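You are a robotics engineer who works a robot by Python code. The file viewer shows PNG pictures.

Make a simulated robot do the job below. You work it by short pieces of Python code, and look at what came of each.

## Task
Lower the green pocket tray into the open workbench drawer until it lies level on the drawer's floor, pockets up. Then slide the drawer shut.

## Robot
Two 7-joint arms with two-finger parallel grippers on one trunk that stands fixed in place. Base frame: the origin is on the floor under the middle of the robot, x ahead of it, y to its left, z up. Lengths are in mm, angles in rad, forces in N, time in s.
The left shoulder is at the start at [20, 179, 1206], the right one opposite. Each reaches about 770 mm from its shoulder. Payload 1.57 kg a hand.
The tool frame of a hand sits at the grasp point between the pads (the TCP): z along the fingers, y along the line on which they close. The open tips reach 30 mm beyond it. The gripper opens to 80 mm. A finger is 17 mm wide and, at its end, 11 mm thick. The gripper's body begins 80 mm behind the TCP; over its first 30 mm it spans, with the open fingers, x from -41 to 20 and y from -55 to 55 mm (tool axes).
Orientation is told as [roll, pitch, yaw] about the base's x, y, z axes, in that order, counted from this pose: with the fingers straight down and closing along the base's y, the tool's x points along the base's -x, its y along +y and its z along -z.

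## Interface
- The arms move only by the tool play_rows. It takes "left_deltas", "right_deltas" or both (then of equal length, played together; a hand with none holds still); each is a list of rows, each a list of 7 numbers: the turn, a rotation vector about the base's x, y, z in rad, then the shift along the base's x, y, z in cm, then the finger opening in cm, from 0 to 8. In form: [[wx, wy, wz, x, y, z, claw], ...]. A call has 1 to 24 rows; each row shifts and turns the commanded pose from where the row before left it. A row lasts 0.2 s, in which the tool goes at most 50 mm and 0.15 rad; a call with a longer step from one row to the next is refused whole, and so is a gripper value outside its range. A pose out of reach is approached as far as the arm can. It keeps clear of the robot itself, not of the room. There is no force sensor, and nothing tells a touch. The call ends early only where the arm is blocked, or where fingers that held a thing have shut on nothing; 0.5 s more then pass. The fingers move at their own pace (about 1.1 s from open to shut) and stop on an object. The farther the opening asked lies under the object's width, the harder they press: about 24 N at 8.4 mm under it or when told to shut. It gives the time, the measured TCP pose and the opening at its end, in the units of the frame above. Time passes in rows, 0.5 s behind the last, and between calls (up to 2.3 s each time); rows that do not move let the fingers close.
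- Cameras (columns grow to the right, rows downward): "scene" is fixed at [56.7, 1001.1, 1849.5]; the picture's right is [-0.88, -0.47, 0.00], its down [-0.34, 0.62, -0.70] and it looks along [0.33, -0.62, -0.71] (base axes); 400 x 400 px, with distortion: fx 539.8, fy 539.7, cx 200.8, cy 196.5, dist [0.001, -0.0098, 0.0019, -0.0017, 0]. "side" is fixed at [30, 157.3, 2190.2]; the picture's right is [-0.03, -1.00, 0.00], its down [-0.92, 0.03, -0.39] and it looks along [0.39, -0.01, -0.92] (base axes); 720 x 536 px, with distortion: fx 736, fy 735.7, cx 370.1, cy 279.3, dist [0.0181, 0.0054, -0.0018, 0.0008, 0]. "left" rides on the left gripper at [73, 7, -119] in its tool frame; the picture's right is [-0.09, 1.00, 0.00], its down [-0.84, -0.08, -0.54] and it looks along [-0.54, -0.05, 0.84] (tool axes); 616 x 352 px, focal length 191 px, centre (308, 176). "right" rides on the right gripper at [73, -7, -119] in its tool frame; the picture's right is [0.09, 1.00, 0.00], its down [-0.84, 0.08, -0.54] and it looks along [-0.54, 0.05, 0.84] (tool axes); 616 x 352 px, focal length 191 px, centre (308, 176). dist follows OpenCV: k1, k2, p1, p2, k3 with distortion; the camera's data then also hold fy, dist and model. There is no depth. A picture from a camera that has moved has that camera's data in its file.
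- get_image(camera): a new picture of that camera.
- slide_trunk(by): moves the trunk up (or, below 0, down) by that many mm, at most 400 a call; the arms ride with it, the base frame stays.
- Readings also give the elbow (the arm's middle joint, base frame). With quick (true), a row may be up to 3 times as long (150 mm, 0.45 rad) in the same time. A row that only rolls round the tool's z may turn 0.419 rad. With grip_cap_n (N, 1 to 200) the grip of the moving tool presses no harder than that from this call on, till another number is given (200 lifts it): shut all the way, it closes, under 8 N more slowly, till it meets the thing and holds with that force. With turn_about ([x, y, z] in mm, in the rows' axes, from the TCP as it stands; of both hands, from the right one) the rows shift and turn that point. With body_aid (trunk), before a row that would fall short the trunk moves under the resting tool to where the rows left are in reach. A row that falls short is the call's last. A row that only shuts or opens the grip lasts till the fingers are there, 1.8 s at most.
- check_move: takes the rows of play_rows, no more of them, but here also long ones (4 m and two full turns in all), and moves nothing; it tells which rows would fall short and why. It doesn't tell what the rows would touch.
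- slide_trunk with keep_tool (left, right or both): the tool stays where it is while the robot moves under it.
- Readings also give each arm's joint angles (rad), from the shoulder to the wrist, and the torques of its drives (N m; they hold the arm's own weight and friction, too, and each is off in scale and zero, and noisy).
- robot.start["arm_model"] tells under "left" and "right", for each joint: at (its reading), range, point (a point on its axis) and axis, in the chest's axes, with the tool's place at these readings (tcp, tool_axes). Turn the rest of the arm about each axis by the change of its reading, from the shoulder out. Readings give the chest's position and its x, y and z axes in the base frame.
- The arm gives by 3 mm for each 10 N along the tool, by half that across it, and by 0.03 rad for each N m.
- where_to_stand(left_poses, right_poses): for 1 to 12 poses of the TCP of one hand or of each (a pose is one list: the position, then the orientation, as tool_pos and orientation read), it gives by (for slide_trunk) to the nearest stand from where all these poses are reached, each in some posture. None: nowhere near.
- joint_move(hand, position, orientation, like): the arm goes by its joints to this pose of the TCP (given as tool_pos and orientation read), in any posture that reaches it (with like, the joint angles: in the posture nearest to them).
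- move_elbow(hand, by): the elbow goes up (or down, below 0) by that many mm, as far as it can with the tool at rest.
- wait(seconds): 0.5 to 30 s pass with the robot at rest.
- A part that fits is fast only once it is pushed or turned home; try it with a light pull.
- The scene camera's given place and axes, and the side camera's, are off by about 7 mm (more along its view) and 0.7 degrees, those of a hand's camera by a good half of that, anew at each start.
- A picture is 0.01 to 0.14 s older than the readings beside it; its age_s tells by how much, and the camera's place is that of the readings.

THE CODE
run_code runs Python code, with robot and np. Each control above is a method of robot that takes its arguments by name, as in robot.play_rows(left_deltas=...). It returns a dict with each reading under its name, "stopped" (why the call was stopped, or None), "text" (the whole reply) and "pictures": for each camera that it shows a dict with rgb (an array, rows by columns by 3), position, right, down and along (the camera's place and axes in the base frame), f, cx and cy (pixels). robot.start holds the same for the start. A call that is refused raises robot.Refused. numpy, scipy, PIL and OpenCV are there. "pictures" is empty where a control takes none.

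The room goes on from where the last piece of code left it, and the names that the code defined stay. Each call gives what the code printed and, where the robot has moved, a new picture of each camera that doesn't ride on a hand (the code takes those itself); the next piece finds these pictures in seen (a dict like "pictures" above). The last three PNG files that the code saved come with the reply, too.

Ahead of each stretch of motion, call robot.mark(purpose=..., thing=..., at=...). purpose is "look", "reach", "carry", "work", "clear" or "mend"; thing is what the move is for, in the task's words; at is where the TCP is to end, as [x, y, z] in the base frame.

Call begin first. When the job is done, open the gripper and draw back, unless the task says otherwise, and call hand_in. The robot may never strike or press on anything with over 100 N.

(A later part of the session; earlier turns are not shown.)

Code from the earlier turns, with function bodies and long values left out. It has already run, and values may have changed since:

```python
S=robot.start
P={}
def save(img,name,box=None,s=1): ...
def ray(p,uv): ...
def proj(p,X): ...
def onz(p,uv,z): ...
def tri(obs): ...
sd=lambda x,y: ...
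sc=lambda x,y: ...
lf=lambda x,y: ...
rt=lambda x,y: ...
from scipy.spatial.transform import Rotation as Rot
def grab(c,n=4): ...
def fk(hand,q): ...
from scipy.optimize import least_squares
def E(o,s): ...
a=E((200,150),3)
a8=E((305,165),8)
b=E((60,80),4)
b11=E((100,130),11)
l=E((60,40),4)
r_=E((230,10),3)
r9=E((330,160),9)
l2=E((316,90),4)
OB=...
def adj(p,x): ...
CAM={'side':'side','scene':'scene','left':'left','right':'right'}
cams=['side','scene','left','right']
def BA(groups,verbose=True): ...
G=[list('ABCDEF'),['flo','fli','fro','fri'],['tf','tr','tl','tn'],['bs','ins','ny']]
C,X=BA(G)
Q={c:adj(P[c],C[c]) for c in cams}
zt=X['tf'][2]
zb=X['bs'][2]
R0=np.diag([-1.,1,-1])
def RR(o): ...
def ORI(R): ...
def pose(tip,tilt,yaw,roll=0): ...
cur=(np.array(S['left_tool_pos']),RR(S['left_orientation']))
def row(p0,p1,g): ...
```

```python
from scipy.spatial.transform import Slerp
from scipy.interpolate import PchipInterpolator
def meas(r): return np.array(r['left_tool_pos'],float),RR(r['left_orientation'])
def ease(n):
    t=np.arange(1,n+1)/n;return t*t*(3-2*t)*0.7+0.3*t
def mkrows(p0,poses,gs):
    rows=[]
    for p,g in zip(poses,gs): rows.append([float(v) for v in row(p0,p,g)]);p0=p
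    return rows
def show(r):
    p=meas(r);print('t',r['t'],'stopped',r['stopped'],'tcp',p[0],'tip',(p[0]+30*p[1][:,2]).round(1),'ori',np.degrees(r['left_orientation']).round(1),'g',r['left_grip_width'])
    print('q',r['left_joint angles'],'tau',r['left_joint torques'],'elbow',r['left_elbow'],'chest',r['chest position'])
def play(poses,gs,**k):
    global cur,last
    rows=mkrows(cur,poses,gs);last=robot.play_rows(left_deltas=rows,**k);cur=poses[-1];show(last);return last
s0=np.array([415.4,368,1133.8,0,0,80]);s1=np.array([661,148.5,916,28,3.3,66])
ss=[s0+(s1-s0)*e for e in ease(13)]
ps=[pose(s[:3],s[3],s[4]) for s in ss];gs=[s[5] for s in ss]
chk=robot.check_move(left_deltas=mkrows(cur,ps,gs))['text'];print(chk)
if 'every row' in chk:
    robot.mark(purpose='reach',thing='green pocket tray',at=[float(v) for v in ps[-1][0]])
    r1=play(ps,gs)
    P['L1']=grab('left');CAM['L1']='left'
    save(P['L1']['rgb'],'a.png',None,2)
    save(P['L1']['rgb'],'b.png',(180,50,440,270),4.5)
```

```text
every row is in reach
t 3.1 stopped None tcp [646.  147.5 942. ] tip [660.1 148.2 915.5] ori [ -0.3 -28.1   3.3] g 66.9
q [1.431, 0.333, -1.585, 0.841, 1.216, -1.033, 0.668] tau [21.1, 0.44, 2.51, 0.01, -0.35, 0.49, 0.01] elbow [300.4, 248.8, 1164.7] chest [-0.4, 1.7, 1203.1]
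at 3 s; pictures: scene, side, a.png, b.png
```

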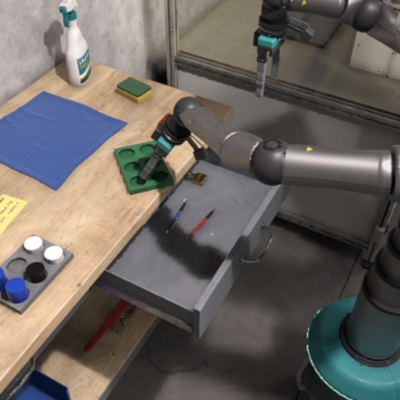

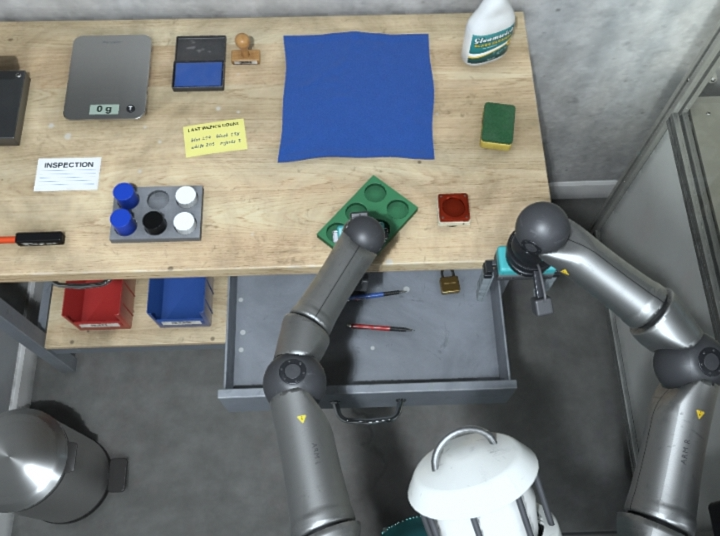

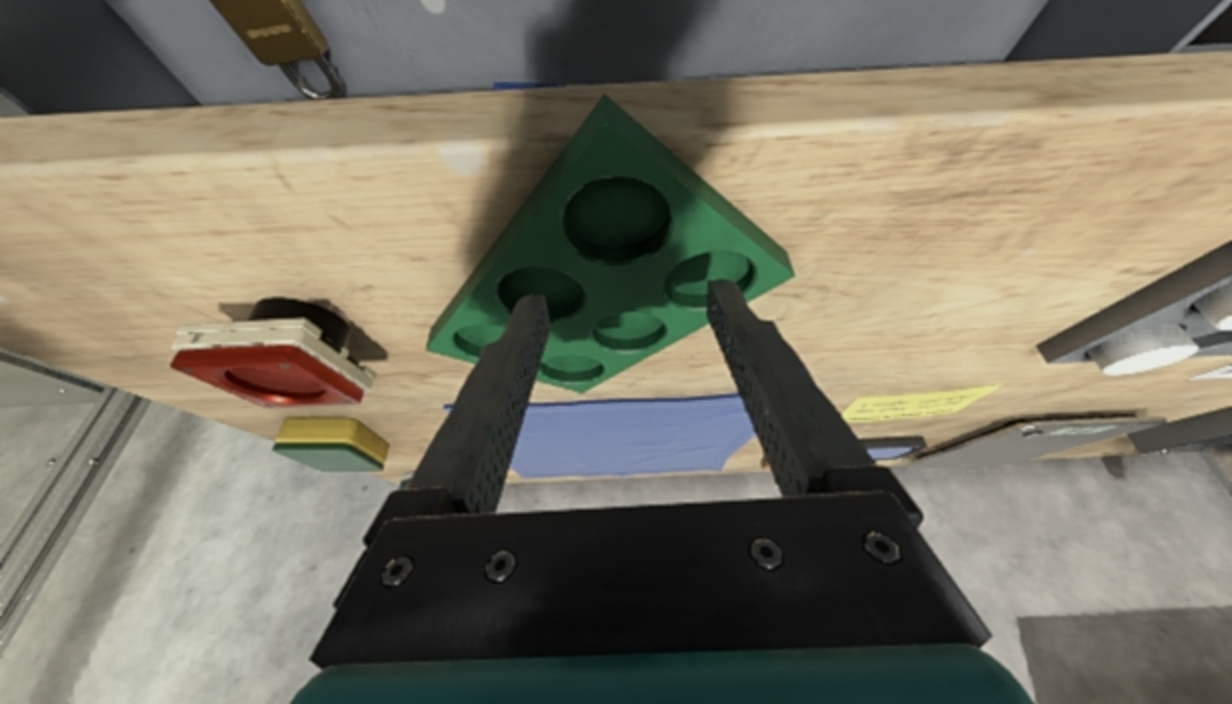

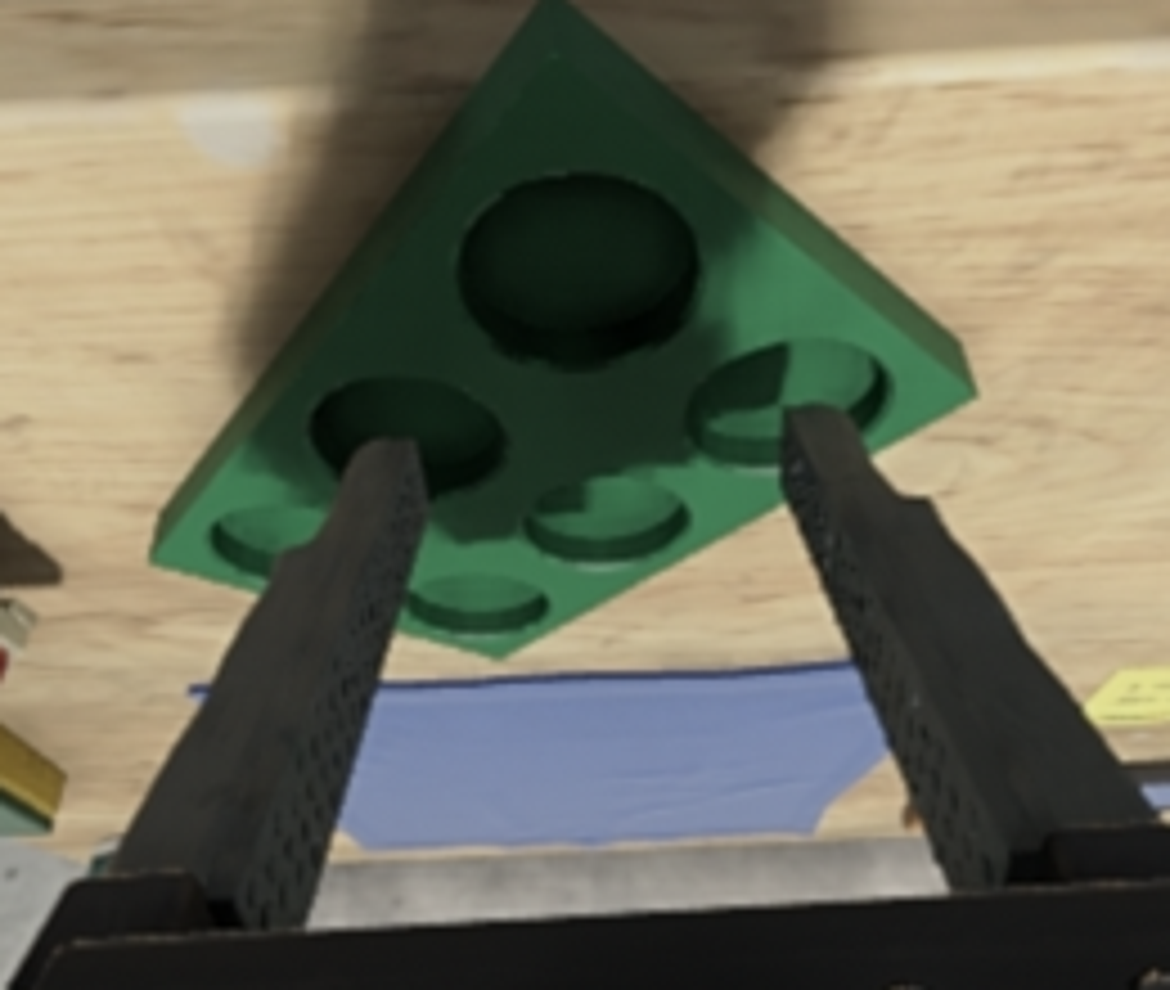

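```python
m=E((180,50),4.5);h=E((0,0),2)
OB['left'].pop('tl',None)
OB['L1']=dict(tf=m(501,660),tr=m(149,561),tl=m(978,395),tn=m(553,56),bs=m(229,122),D=h(432,3),cr=m(189,692))
P['S1']=grab('scene');P['R1']=grab('right');P['D1']=grab('side')
T1=meas(r1);T0=meas(S)
KN=[('L1',T1[0]+T1[1]@[8.5,-33.45,30],m(414,437),.8),('L1',T1[0]+T1[1]@[8.5,33.45,30],m(783,407),.8)]
def BA(groups,KN=[],verbose=True):
    names=sorted({k for v in OB.values() for k in v if sum(k in w for w in OB.values())>1})
    X0=np.array([tri([(P[c],OB[c][n]) for c in OB if n in OB[c]])[0] for n in names])
    def res(x,show=False):
        X=dict(zip(names,x[24:].reshape(-1,3)));o=[]
        for i,c in enumerate(cams):
            s=(5,.009) if i<2 else (2.7,.005)
            o+=list(x[6*i:6*i+3]/s[0])+list(x[6*i+3:6*i+6]/s[1])
        for v in OB:
            i=cams.index(CAM[v]);q=adj(P[v],x[6*i:6*i+6]);ns=[n for n in OB[v] if n in X]
            e=proj(q,np.array([X[n] for n in ns]))-np.array([OB[v][n] for n in ns])
            if show: print(v,{n:round(float(np.linalg.norm(k)),1) for n,k in zip(ns,e)})
            o+=list(e.ravel()/.4)
        for v,Xk,uv,s in KN:
            i=cams.index(CAM[v]);q=adj(P[v],x[6*i:6*i+6]);e=proj(q,Xk)[0]-uv;o+=list(e/s)
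            if show: print('known',v,e.round(1))
        for g in groups:
            z=np.array([X[n][2] for n in g if n in X]);o+=list((z-z.mean())/.4)
        return np.array(o)
    s=least_squares(res,np.r_[np.zeros(24),X0.ravel()],x_scale=np.r_[np.tile([1,1,1,.002,.002,.002],4),np.ones(X0.size)],loss='soft_l1')
    res(s.x,verbose)
    cov=np.linalg.inv(s.jac.T@s.jac);sdv=np.sqrt(np.diag(cov))
    C={c:s.x[6*i:6*i+6] for i,c in enumerate(cams)};X=dict(zip(names,s.x[24:].reshape(-1,3)))
    for c in C: print(c,C[c][:3].round(1),np.degrees(C[c][3:]).round(2))
    for n,k in zip(names,sdv[24:].reshape(-1,3)): print(n,X[n].round(1),k.round(1))
    return C,X
C,X=BA(G)
q=adj(P['L1'],C['left'])
for sx in (8.5,-8.5):
  for sy in (-33.45,33.45): print(sx,sy,((proj(q,T1[0]+T1[1]@[sx,sy,30])[0]-(180,50))*4.5).round(),((proj(P['L1'],T1[0]+T1[1]@[sx,sy,30])[0]-(180,50))*4.5).round())
C,X=BA(G,KN)
gam=lambda im,g=.6:255*(np.asarray(im)/255.)**g
save(gam(P['L1']['rgb']),'a.png',(205,40,405,205),6)
save(gam(P['S1']['rgb'],.8),'b.png',(100,110,230,210),9)
save(P['R1']['rgb'],'c.png',(330,130,530,290),6)
```

```text
side {'A': 0.1, 'B': 0.0, 'C': 0.1, 'D': 0.8, 'E': 0.2, 'F': 0.1, 'bs': 1.0, 'flo': 0.1, 'fli': 0.3, 'fro': 0.5, 'fri': 0.1, 'cl': 0.1, 'cr': 0.4, 'tf': 0.4, 'tr': 0.2, 'tl': 0.1, 'tn': 0.8, 'ins': 0.1, 'ny': 0.2}
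scene {'A': 0.1, 'B': 0.1, 'C': 0.1, 'cr': 0.5, 'flo': 0.5, 'fli': 0.1, 'tf': 0.3, 'tr': 0.3, 'tl': 0.3, 'cl': 0.5}
left {'A': 0.1, 'B': 0.2, 'D': 0.5, 'E': 0.3, 'F': 0.1, 'bs': 0.7, 'flo': 0.2, 'fli': 0.4, 'fro': 0.6, 'fri': 0.5, 'cl': 0.3, 'ins': 0.1, 'ny': 0.3}
right {'A': 0.0, 'B': 0.2, 'C': 0.2, 'D': 0.3, 'E': 0.1, 'F': 0.2, 'fro': 0.4, 'fri': 0.7, 'flo': 0.5, 'fli': 0.0, 'tf': 0.2, 'tr': 0.6, 'tl': 0.2, 'tn': 1.0, 'ins': 0.2}
L1 {'tf': 0.1, 'tr': 0.1, 'tl': 0.1, 'tn': 0.0, 'bs': 0.3, 'D': 0.5, 'cr': 0.3}
side [-2.3  2.6 -2.6] [0.01 0.71 0.32]
scene [ 3.   2.4 -3.6] [ 0.3   0.18 -0.31]
left [-3.1 -0.4  0.2] [-0.11 -0.55  0.02]
right [ 1.2  1.9 -2.8] [-0.   -0.12  0.31]
A [485.3 123.7 726.5] [2.4 2.7 2.8]
B [514.3 238.4 726.6] [2.4 2.7 2.8]
C [613.9 207.1 726.5] [2.5 2.7 2.8]
D [616.   43.9 726.5] [2.4 2.6 2.8]
E [491.3 394.8 726.5] [2.5 2.8 2.8]
F [529.2 392.6 726.5] [2.5 2.8 2.8]
bs [610.1  88.1 880. ] [2.5 2.6 2.8]
cl [842.7 306.3 882.2] [2.9 2.8 3.3]
cr [838.2 -15.7 885.8] [2.7 2.8 2.4]
fli [379.6 417.9 837.8] [2.4 2.7 2.6]
flo [364.1 417.5 837.8] [2.4 2.7 2.6]
fri [ 378.3 -142.1  837.9] [2.4 2.9 2.6]
fro [ 362.4 -141.2  837.7] [2.4 2.9 2.6]
ins [791.  796.4 880.1] [2.9 3.7 2.8]
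ny [878.9 370.4 880.1] [2.9 2.9 2.8]
tf [798.5 111.4 895.5] [2.5 2.6 2.1]
tl [669.1 226.8 895.3] [2.1 2.6 2.1]
tn [593.2 141.1 895.3] [1.9 2.5 2.2]
tr [720.8  25.9 895.5] [2.3 2.6 2.1]
8.5 -33.45 [431. 441.] [407. 441.]
8.5 33.45 [790. 410.] [764. 410.]
-8.5 -33.45 [447. 519.] [423. 519.]
-8.5 33.45 [786. 491.] [761. 491.]
side {'A': 0.1, 'B': 0.0, 'C': 0.1, 'D': 0.9, 'E': 0.3, 'F': 0.1, 'bs': 1.0, 'flo': 0.1, 'fli': 0.3, 'fro': 0.5, 'fri': 0.1, 'cl': 0.2, 'cr': 0.4, 'tf': 0.3, 'tr': 0.2, 'tl': 0.1, 'tn': 0.7, 'ins': 0.1, 'ny': 0.2}
scene {'A': 0.1, 'B': 0.1, 'C': 0.1, 'cr': 0.6, 'flo': 0.5, 'fli': 0.1, 'tf': 0.3, 'tr': 0.3, 'tl': 0.3, 'cl': 0.5}
left {'A': 0.1, 'B': 0.2, 'D': 0.5, 'E': 0.3, 'F': 0.1, 'bs': 0.6, 'flo': 0.2, 'fli': 0.4, 'fro': 0.7, 'fri': 0.4, 'cl': 0.3, 'ins': 0.2, 'ny': 0.3}
right {'A': 0.0, 'B': 0.2, 'C': 0.2, 'D': 0.3, 'E': 0.1, 'F': 0.2, 'fro': 0.4, 'fri': 0.6, 'flo': 0.5, 'fli': 0.0, 'tf': 0.2, 'tr': 0.5, 'tl': 0.2, 'tn': 1.1, 'ins': 0.2}
L1 {'tf': 0.2, 'tr': 0.1, 'tl': 0.1, 'tn': 0.0, 'bs': 0.2, 'D': 0.6, 'cr': 0.3}
known L1 [1.1 0.2]
known L1 [-0.5 -0.1]
side [-3.6  2.4 -1.3] [0.05 0.69 0.29]
scene [ 2.4  3.1 -4.1] [ 0.28  0.11 -0.28]
left [-1.1 -0.3  1.8] [-0.18 -0.55 -0.02]
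right [ 3.   3.  -1.4] [-0.05 -0.14  0.26]
A [487.2 125.6 725.7] [1.8 1.2 2.3]
B [516.1 240.2 725.7] [1.8 1.1 2.3]
C [615.8 209.  725.6] [2.  1.2 2.3]
D [618.   45.7 725.7] [2.  1.1 2.3]
E [493.  396.6 725.7] [1.7 1.3 2.3]
F [530.9 394.4 725.6] [1.8 1.3 2.3]
bs [612.   89.9 879.2] [2.1 1.1 2.3]
cl [844.4 308.4 881.7] [2.7 1.2 3. ]
cr [839.9 -13.6 885.6] [2.6 1.3 1.7]
fli [381.2 419.6 836.8] [1.5 1.2 2.2]
flo [365.7 419.3 836.9] [1.4 1.2 2.2]
fri [ 380.2 -140.4  836.9] [1.9 1.7 2.2]
fro [ 364.3 -139.5  836.7] [1.8 1.7 2.2]
ins [792.4 798.6 879.2] [2.4 2.4 2.4]
ny [880.8 372.5 879.2] [2.6 1.4 2.4]
tf [800.2 113.4 895.1] [2.2 0.9 1.3]
tl [670.7 228.7 894.9] [1.6 0.9 1.4]
tn [594.8 143.1 894.9] [1.5 0.8 1.4]
tr [722.5  27.9 895.1] [2.1 1.  1.4]
at 3 s; pictures: a.png, b.png, c.png
```

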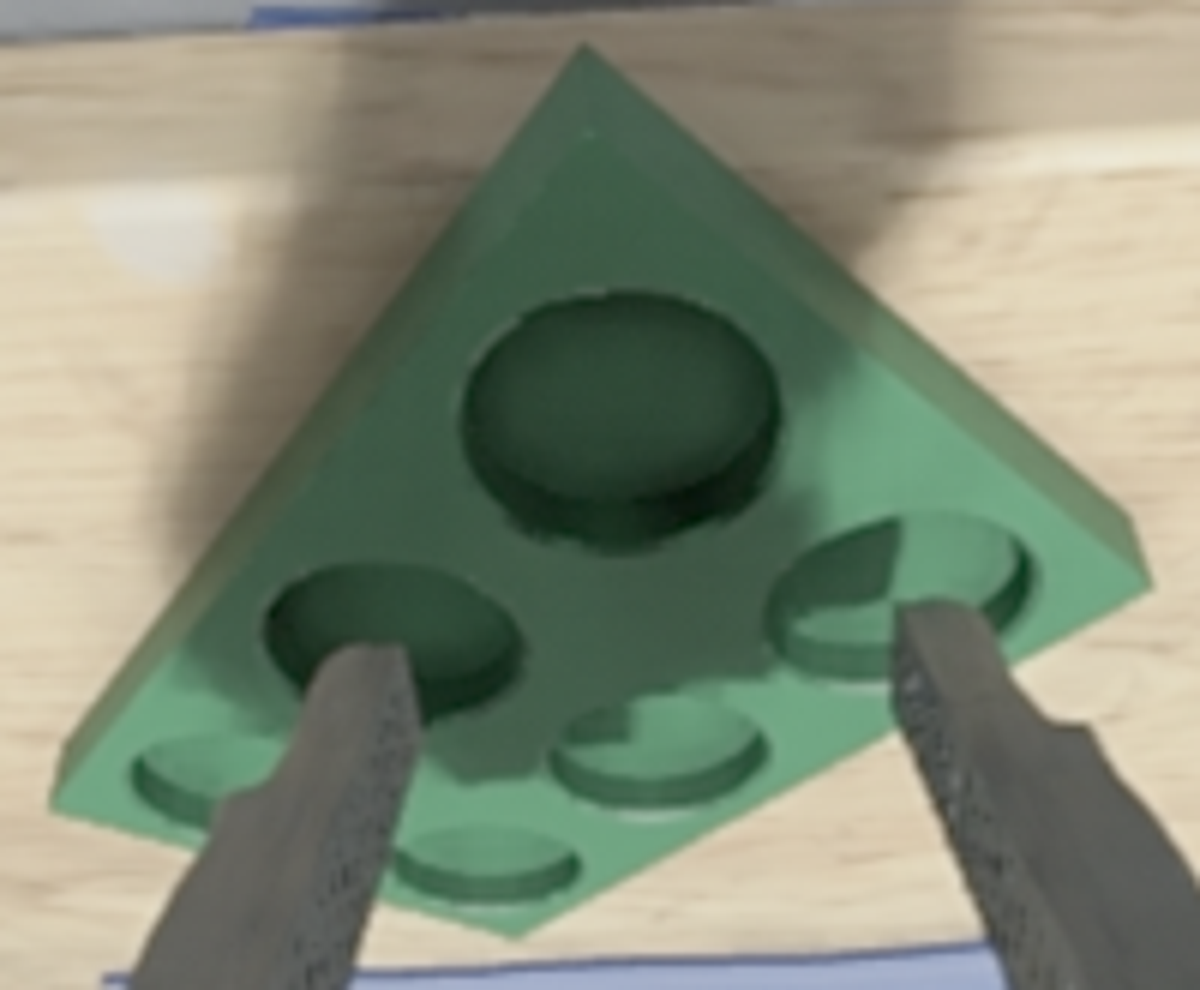

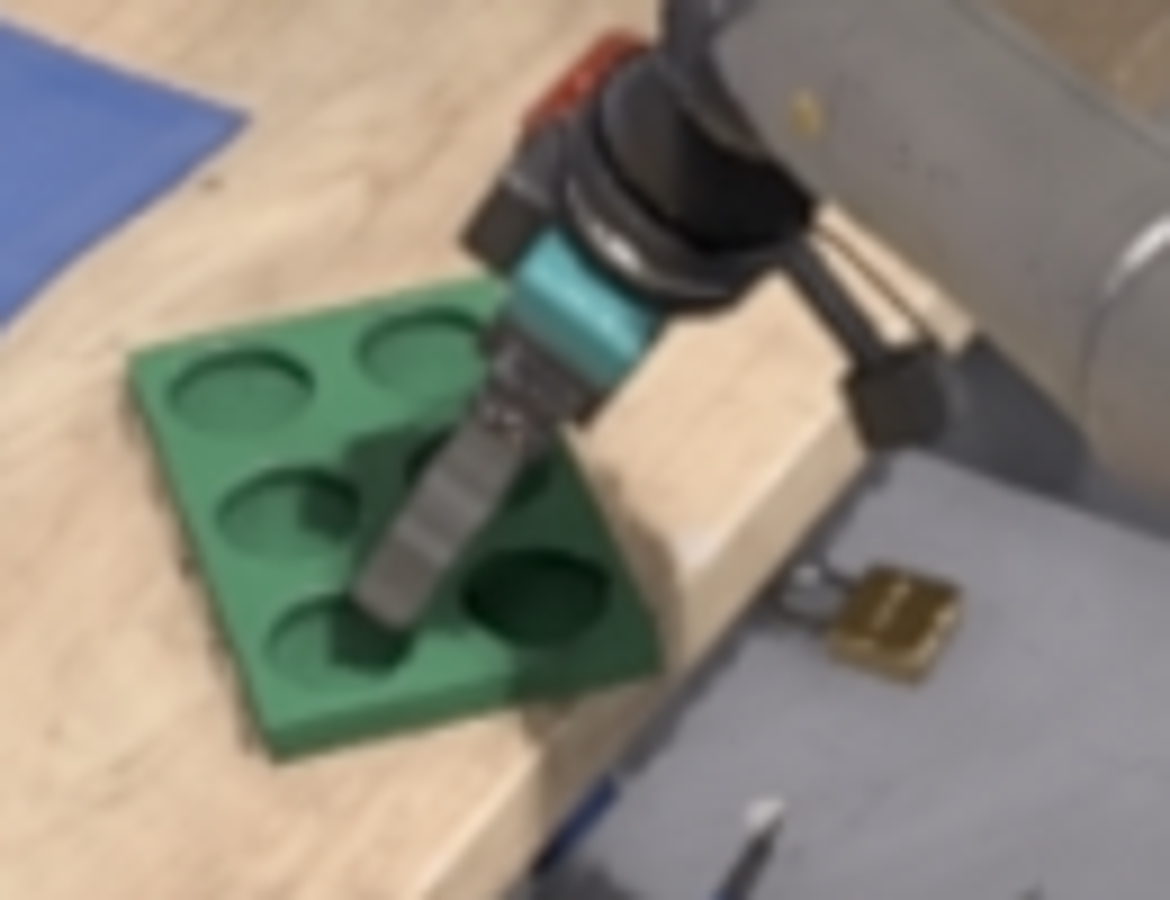

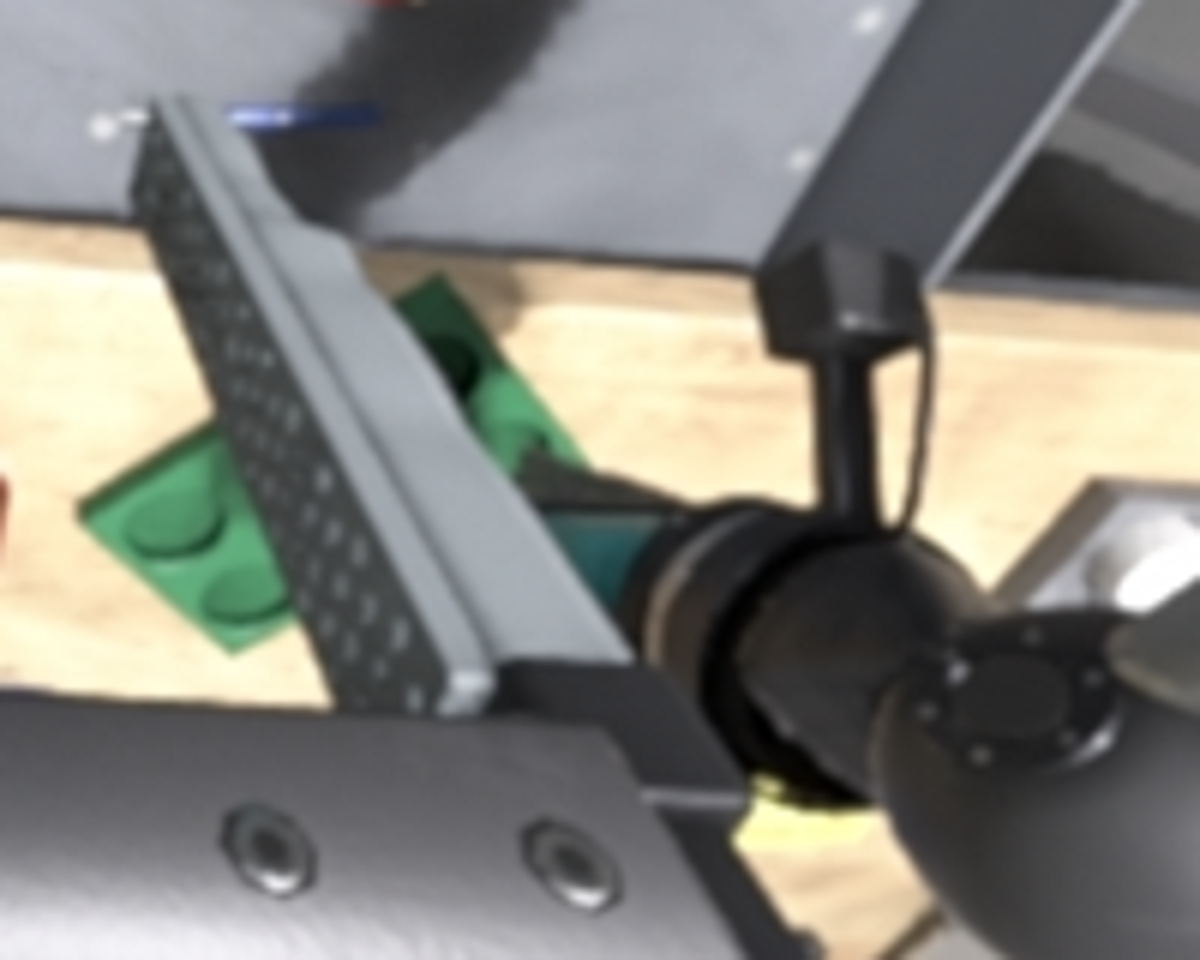

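```python
k6=E((205,40),6);s9=E((100,110),9)
CAM['S1']='scene'
qs=adj(P['S1'],C['scene'])
for sx in (8.5,-8.5): print('scene tip',((proj(qs,T1[0]+T1[1]@[sx,33.45+10,29])[0]-(100,110))*9).round())
q=adj(P['L1'],C['left']);print('cam',q['position'])
def zon(p,uv,xy):
    o,d=ray(p,uv);t=((np.array(xy[:2])-o[:2])@d[:2])/(d[:2]@d[:2]);return o+t*d
zt=895
for n,t,bb in [('tn',(588,133),(585,40)),('tl',(1154,586),(1131,518)),('tr',(48,808),(62,750))]:
    p=onz(q,k6(*t),zt);print(n,p.round(1),zon(q,k6(*bb),p).round(1))
for t,bb in [((620,551),(620,500)),((655,812),(652,778)),((858,683),(850,647)),((485,902),(487,872))]:
    p=onz(q,k6(*t),zt);print('depth',p.round(1),zon(q,k6(*bb),p).round(1))
def circ(pts,q,z,f):
    W=np.array([onz(q,f(*p),z)[:2] for p in pts]);A=np.c_[2*W,np.ones(len(W))];s=np.linalg.lstsq(A,(W**2).sum(1),rcond=None)[0];return s[:2].round(1),(2*np.sqrt(s[2]+s[:2]@s[:2])).round(1)
print(circ([(620,289),(461,420),(783,415),(620,552),(520,318),(740,335)],q,zt,k6))
print(circ([(930,511),(1038,575),(765,620),(858,683),(830,540),(1010,635)],q,zt,k6))
print(circ([(370,561),(262,632),(526,650),(440,722),(300,695),(470,585)],q,zt,k6))
print('edge',onz(q,k6(20,196),881),onz(q,k6(1180,130),881),'under',zon(q,h(900,68),onz(q,h(910,117),881)))
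qd=adj(P['side'],C['side'])
for n,uv,z in [('red end',a(441,527),730),('blue end',a(424,449),730),('floor left',a(103,700),726),('floor right',a(897,680),726)]: print(n,onz(qd,uv,z).round(1))
print('blue card',onz(q,h(495,84),728),onz(qs,s9(535,865),728),onz(qs,s9(610,775),728))
```

```text
scene tip [401. 627.]
scene tip [352. 591.]
cam [ 526.92437195  144.50825963 1011.34965432]
tn [594.6 143.2 895. ] [594.6 143.3 877.8]
tl [670.3 228.5 895. ] [670.3 228.5 880.6]
tr [723.   27.6 895. ] [723.   27.6 881.3]
depth [656.2 144.5 895. ] [656.2 144.9 884.8]
depth [736.2 149.3 895. ] [736.2 149.1 886.7]
depth [692.9 185.2 895. ] [693.  184.9 887. ]
depth [776.8 108.1 895. ] [776.8 108.4 887. ]
(array([634.5, 145.2]), np.float64(43.0))
(array([672.4, 188.9]), np.float64(42.6))
(array([677.7, 106.7]), np.float64(43.1))
edge [606.49067621  76.44702986 881.        ] [605.99760547 211.00558065 881.        ] under [601.52098999 250.32098717 858.00162792]
red end [536.9 176.9 730. ]
blue end [595.8 187.4 730. ]
floor left [422.1 409.  726. ]
floor right [ 417.2 -131.1  726. ]
blue card [660.96135942  68.65997071 728.        ] [668.9896089  104.85120942 728.        ] [668.93739094  58.15624183 728.        ]
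at 3 s; pictures: none, as the robot has not moved
```

```python
def seg(s0,s1,n): return [s0+(s1-s0)*e for e in ease(n)]
def go(ss,purpose,thing,**k):
    global st
    ps=[pose(s[:3],s[3],s[4]) for s in ss];gs=[s[5] for s in ss]
    chk=robot.check_move(left_deltas=mkrows(cur,ps,gs))['text']
    if 'every row' not in chk: print(chk);return None
    robot.mark(purpose=purpose,thing=thing,at=[float(v) for v in ps[-1][0]])
    r=play(ps,gs,**k);st=ss[-1].copy();return r
s2=np.array([675.6,148,891,28,3.7,66]);s3=s2.copy();s3[5]=45
r2=go(seg(s1,s2,5)+[s3],'reach','green pocket tray')
P['L2']=grab('left');P['S2']=grab('scene')
save(gam(P['L2']['rgb']),'a.png',(195,20,425,205),5)
save(gam(P['S2']['rgb'],.8),'b.png',(100,110,230,210),9)
```

```text
t 4.9 stopped None tcp [661.4 147.2 916.3] tip [675.5 148.  889.8] ori [ -0.3 -28.1   3.8] g 45.3
q [1.381, 0.208, -1.553, 0.572, 1.246, -0.962, 0.529] tau [20.45, 0.17, 1.75, -0.14, -0.14, 0.22, -0.03] elbow [307.8, 214.9, 1148.4] chest [-0.2, 1.5, 1203.1]
at 5 s; pictures: scene, side, a.png, b.png
```

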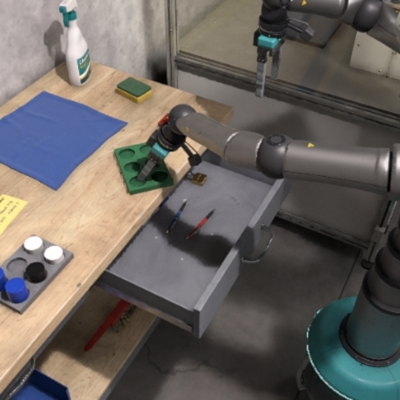

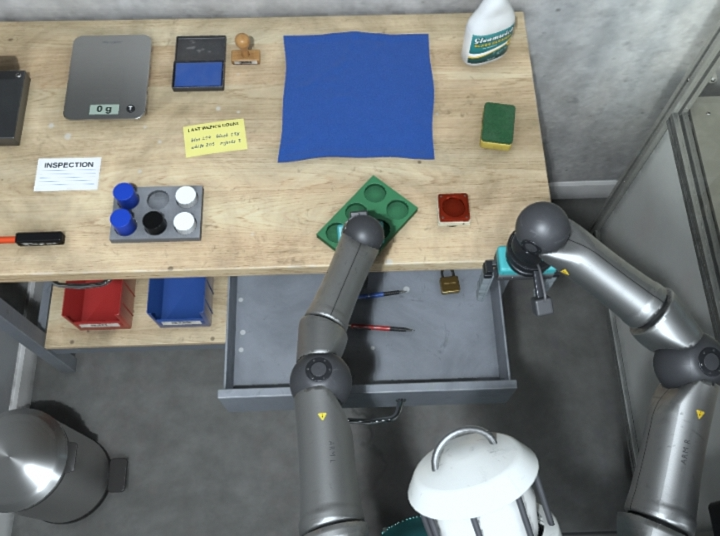

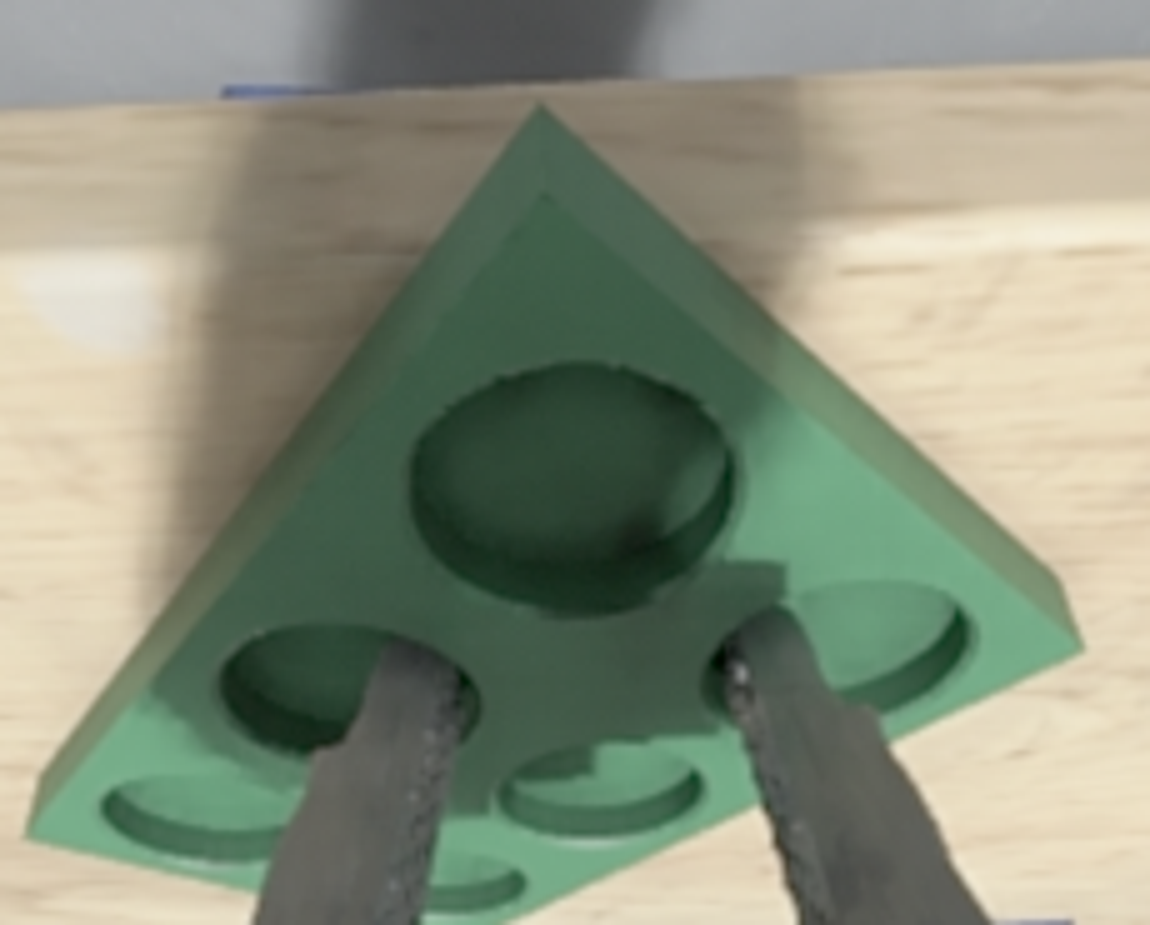

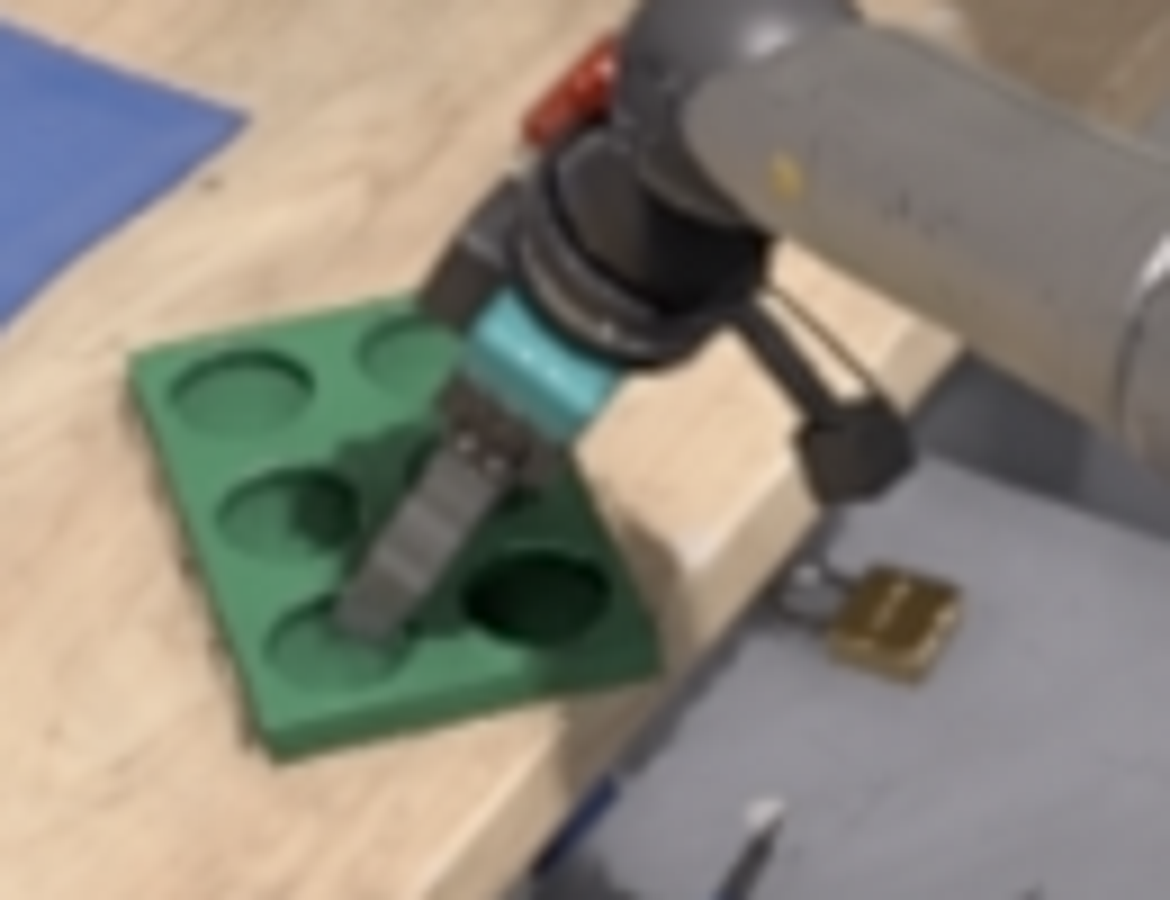

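```python
k5=E((195,20),5)
q=adj(P['L2'],C['left'])
for n,uv in [('tn',(546,192)),('tl',(1086,651)),('tr',(24,837))]: print(n,onz(q,k5(*uv),895).round(1),X[n].round(1))
s4=np.array([620,150,889,12,3.7,45])
r3=go(seg(s3,s4,8),'carry','green pocket tray')
P['L3']=grab('left');P['S3']=grab('scene')
save(gam(P['L3']['rgb']),'a.png',(195,20,425,225),5)
save(gam(P['S3']['rgb'],.8),'b.png',(100,110,230,210),9)
```

```text
tn [593.3 145.7 895. ] [594.8 143.1 894.9]
tl [670.6 230.9 895. ] [670.7 228.7 894.9]
tr [721.3  29.9 895. ] [722.5  27.9 895.1]
t 7.0 stopped None tcp [613. 150. 918.] tip [619.2 150.3 888.6] ori [ -0.2 -11.9   3.7] g 44.6
q [1.407, 0.175, -1.487, 0.482, 1.37, -1.26, 0.389] tau [20.79, -0.08, 1.48, 0.36, -0.18, 0.17, 0.0] elbow [308.2, 202.0, 1159.4] chest [-0.2, 1.7, 1203.1]
at 7 s; pictures: scene, side, a.png, b.png
```

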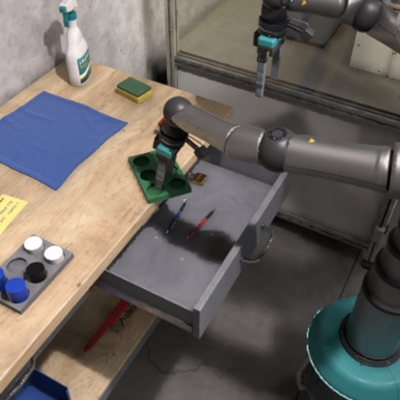

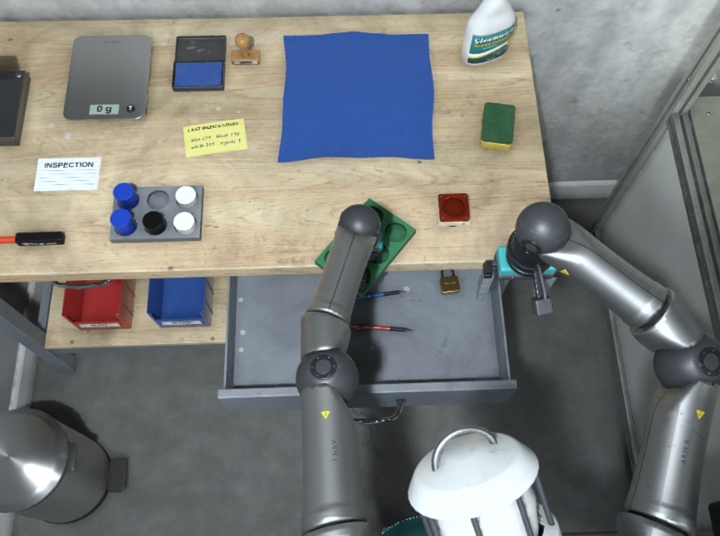

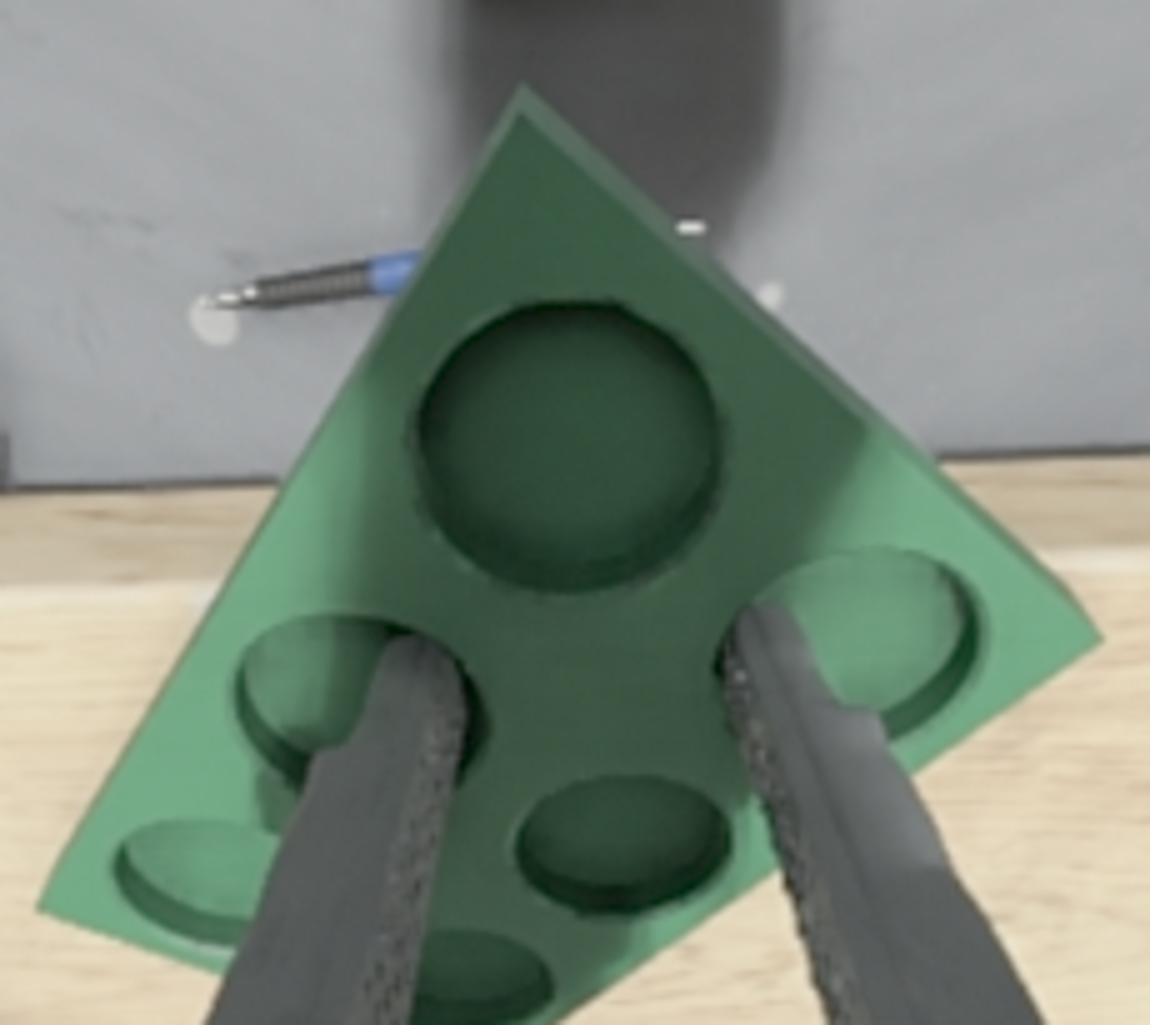

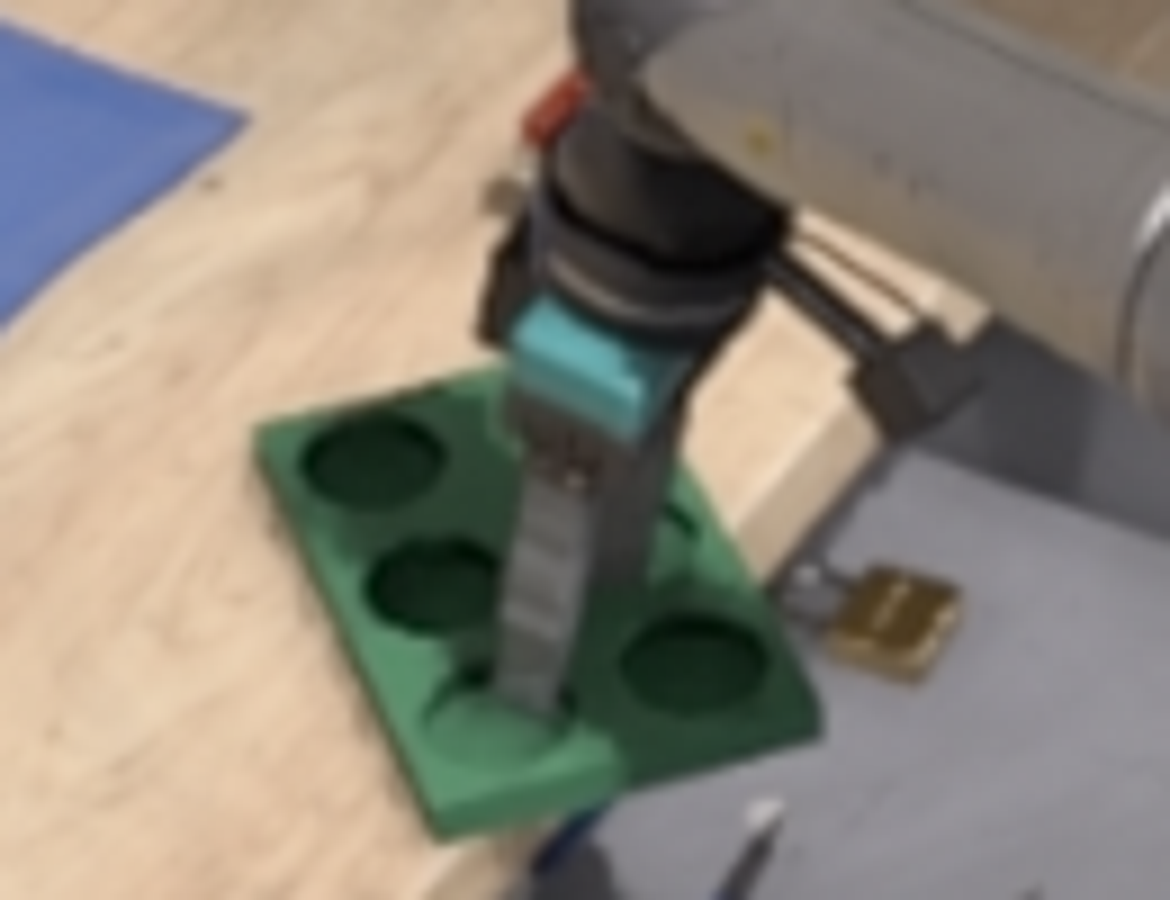

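```python
q=adj(P['L3'],C['left'])
def fit_tray(q,obs,x0):
    M={'tf':(86.6,57.4,0),'tr':(86.6,-57.4,0),'tl':(-86.6,57.4,0),'tn':(-86.6,-57.4,0),'tnb':(-86.6,-57.4,-14)}
    def res(x):
        R=Rot.from_euler('xyz',x[3:]).as_matrix()
        return (proj(q,np.array([x[:3]+R@M[n] for n in obs]))-np.array(list(obs.values()))).ravel()
    s=least_squares(res,x0,x_scale=[1,1,1,.01,.01,.01]);return s.x,np.abs(s.fun).max()
W={n:onz(q,k5(*uv),895) for n,uv in [('tn',(521,113)),('tl',(1105,638)),('tr',(36,909))]}
print(W,np.linalg.norm(W['tn']-W['tl']),np.linalg.norm(W['tn']-W['tr']),np.linalg.norm(W['tl']-W['tr']))
print(circ([(875,546),(988,625),(714,665),(760,595),(940,710),(950,567)],q,895,k5))
print(circ([(340,613),(234,685),(490,725),(440,640),(280,775),(270,632)],q,895,k5))
T=meas(r3)
for sy in(-22.3,22.3): print(T[0]+T[1]@[0,sy,26])
save(gam(P['L3']['rgb']),'a.png',(185,20,435,250),4.5)
```

```text
{'tn': array([540.90717192, 145.06726712, 895.        ]), 'tl': array([613.66632696, 233.66405455, 895.        ]), 'tr': array([675.17106655,  35.18522806, 895.        ])} 114.64416855099583 173.49598239627454 207.7899842498728
(array([616.7, 193.4]), np.float64(42.5))
(array([625.6, 112.7]), np.float64(43.2))
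[619.77549402 128.01041682 892.62597958]
[616.95062861 172.52067403 892.49506371]
at 7 s; pictures: a.png
```

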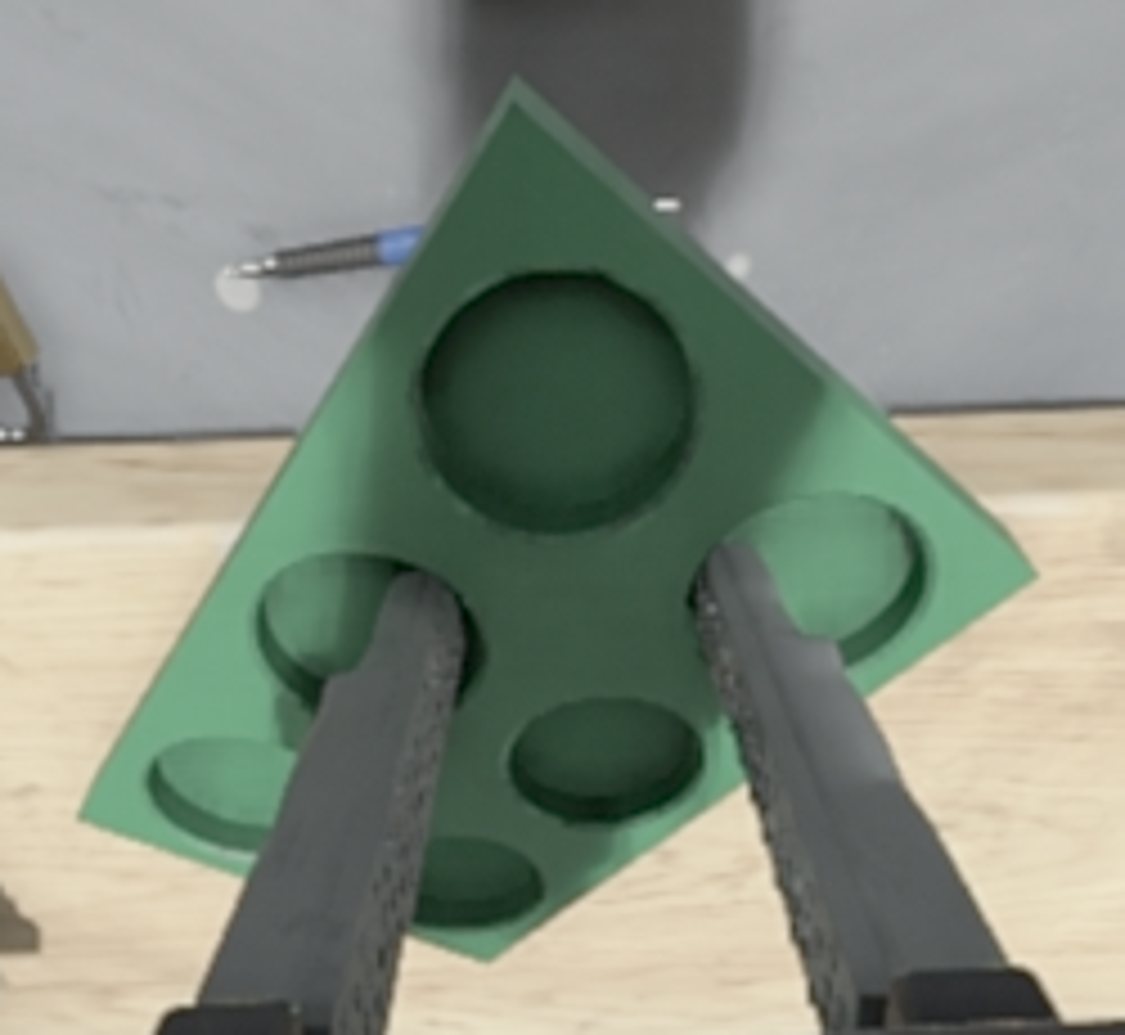

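```python
s5=np.array([622.7,151,888.7,12.5,6.2,45]);s6=s5.copy();s6[5]=20
r4=go([s5,s5,s6],'reach','green pocket tray')
P['L4']=grab('left')
if r4 and 35<r4['left_grip_width']<44:
    s7=s6+[-4,3,16,0,0,0]
    r5=go(seg(s6,s7,3),'carry','green pocket tray')
    P['L5']=grab('left');P['S5']=grab('scene')
    save(gam(P['L4']['rgb']),'a.png',(185,20,435,250),4.5)
    save(gam(P['L5']['rgb']),'b.png',(185,20,435,250),4.5)
    save(gam(P['S5']['rgb'],.8),'c.png',(100,110,230,210),9)
```

```text
t 8.1 stopped None tcp [615.1 151.5 917.5] tip [621.6 152.2 888.2] ori [  0.  -12.5   6.2] g 39.3
q [1.405, 0.175, -1.491, 0.487, 1.356, -1.251, 0.443] tau [20.53, -0.33, 1.65, -0.17, 0.07, 0.01, -0.12] elbow [310.7, 202.5, 1157.2] chest [-0.2, 1.4, 1203.1]
t 9.2 stopped None tcp [612.4 154.5 932.7] tip [618.8 155.2 903.4] ori [  0.  -12.4   6.1] g 39.0
q [1.428, 0.229, -1.485, 0.595, 1.349, -1.292, 0.494] tau [22.83, 0.71, 2.06, 0.25, -0.26, 0.32, -0.01] elbow [308.2, 218.7, 1164.2] chest [-0.0, 1.5, 1203.1]
at 9 s; pictures: scene, side, a.png, b.png, c.png
```

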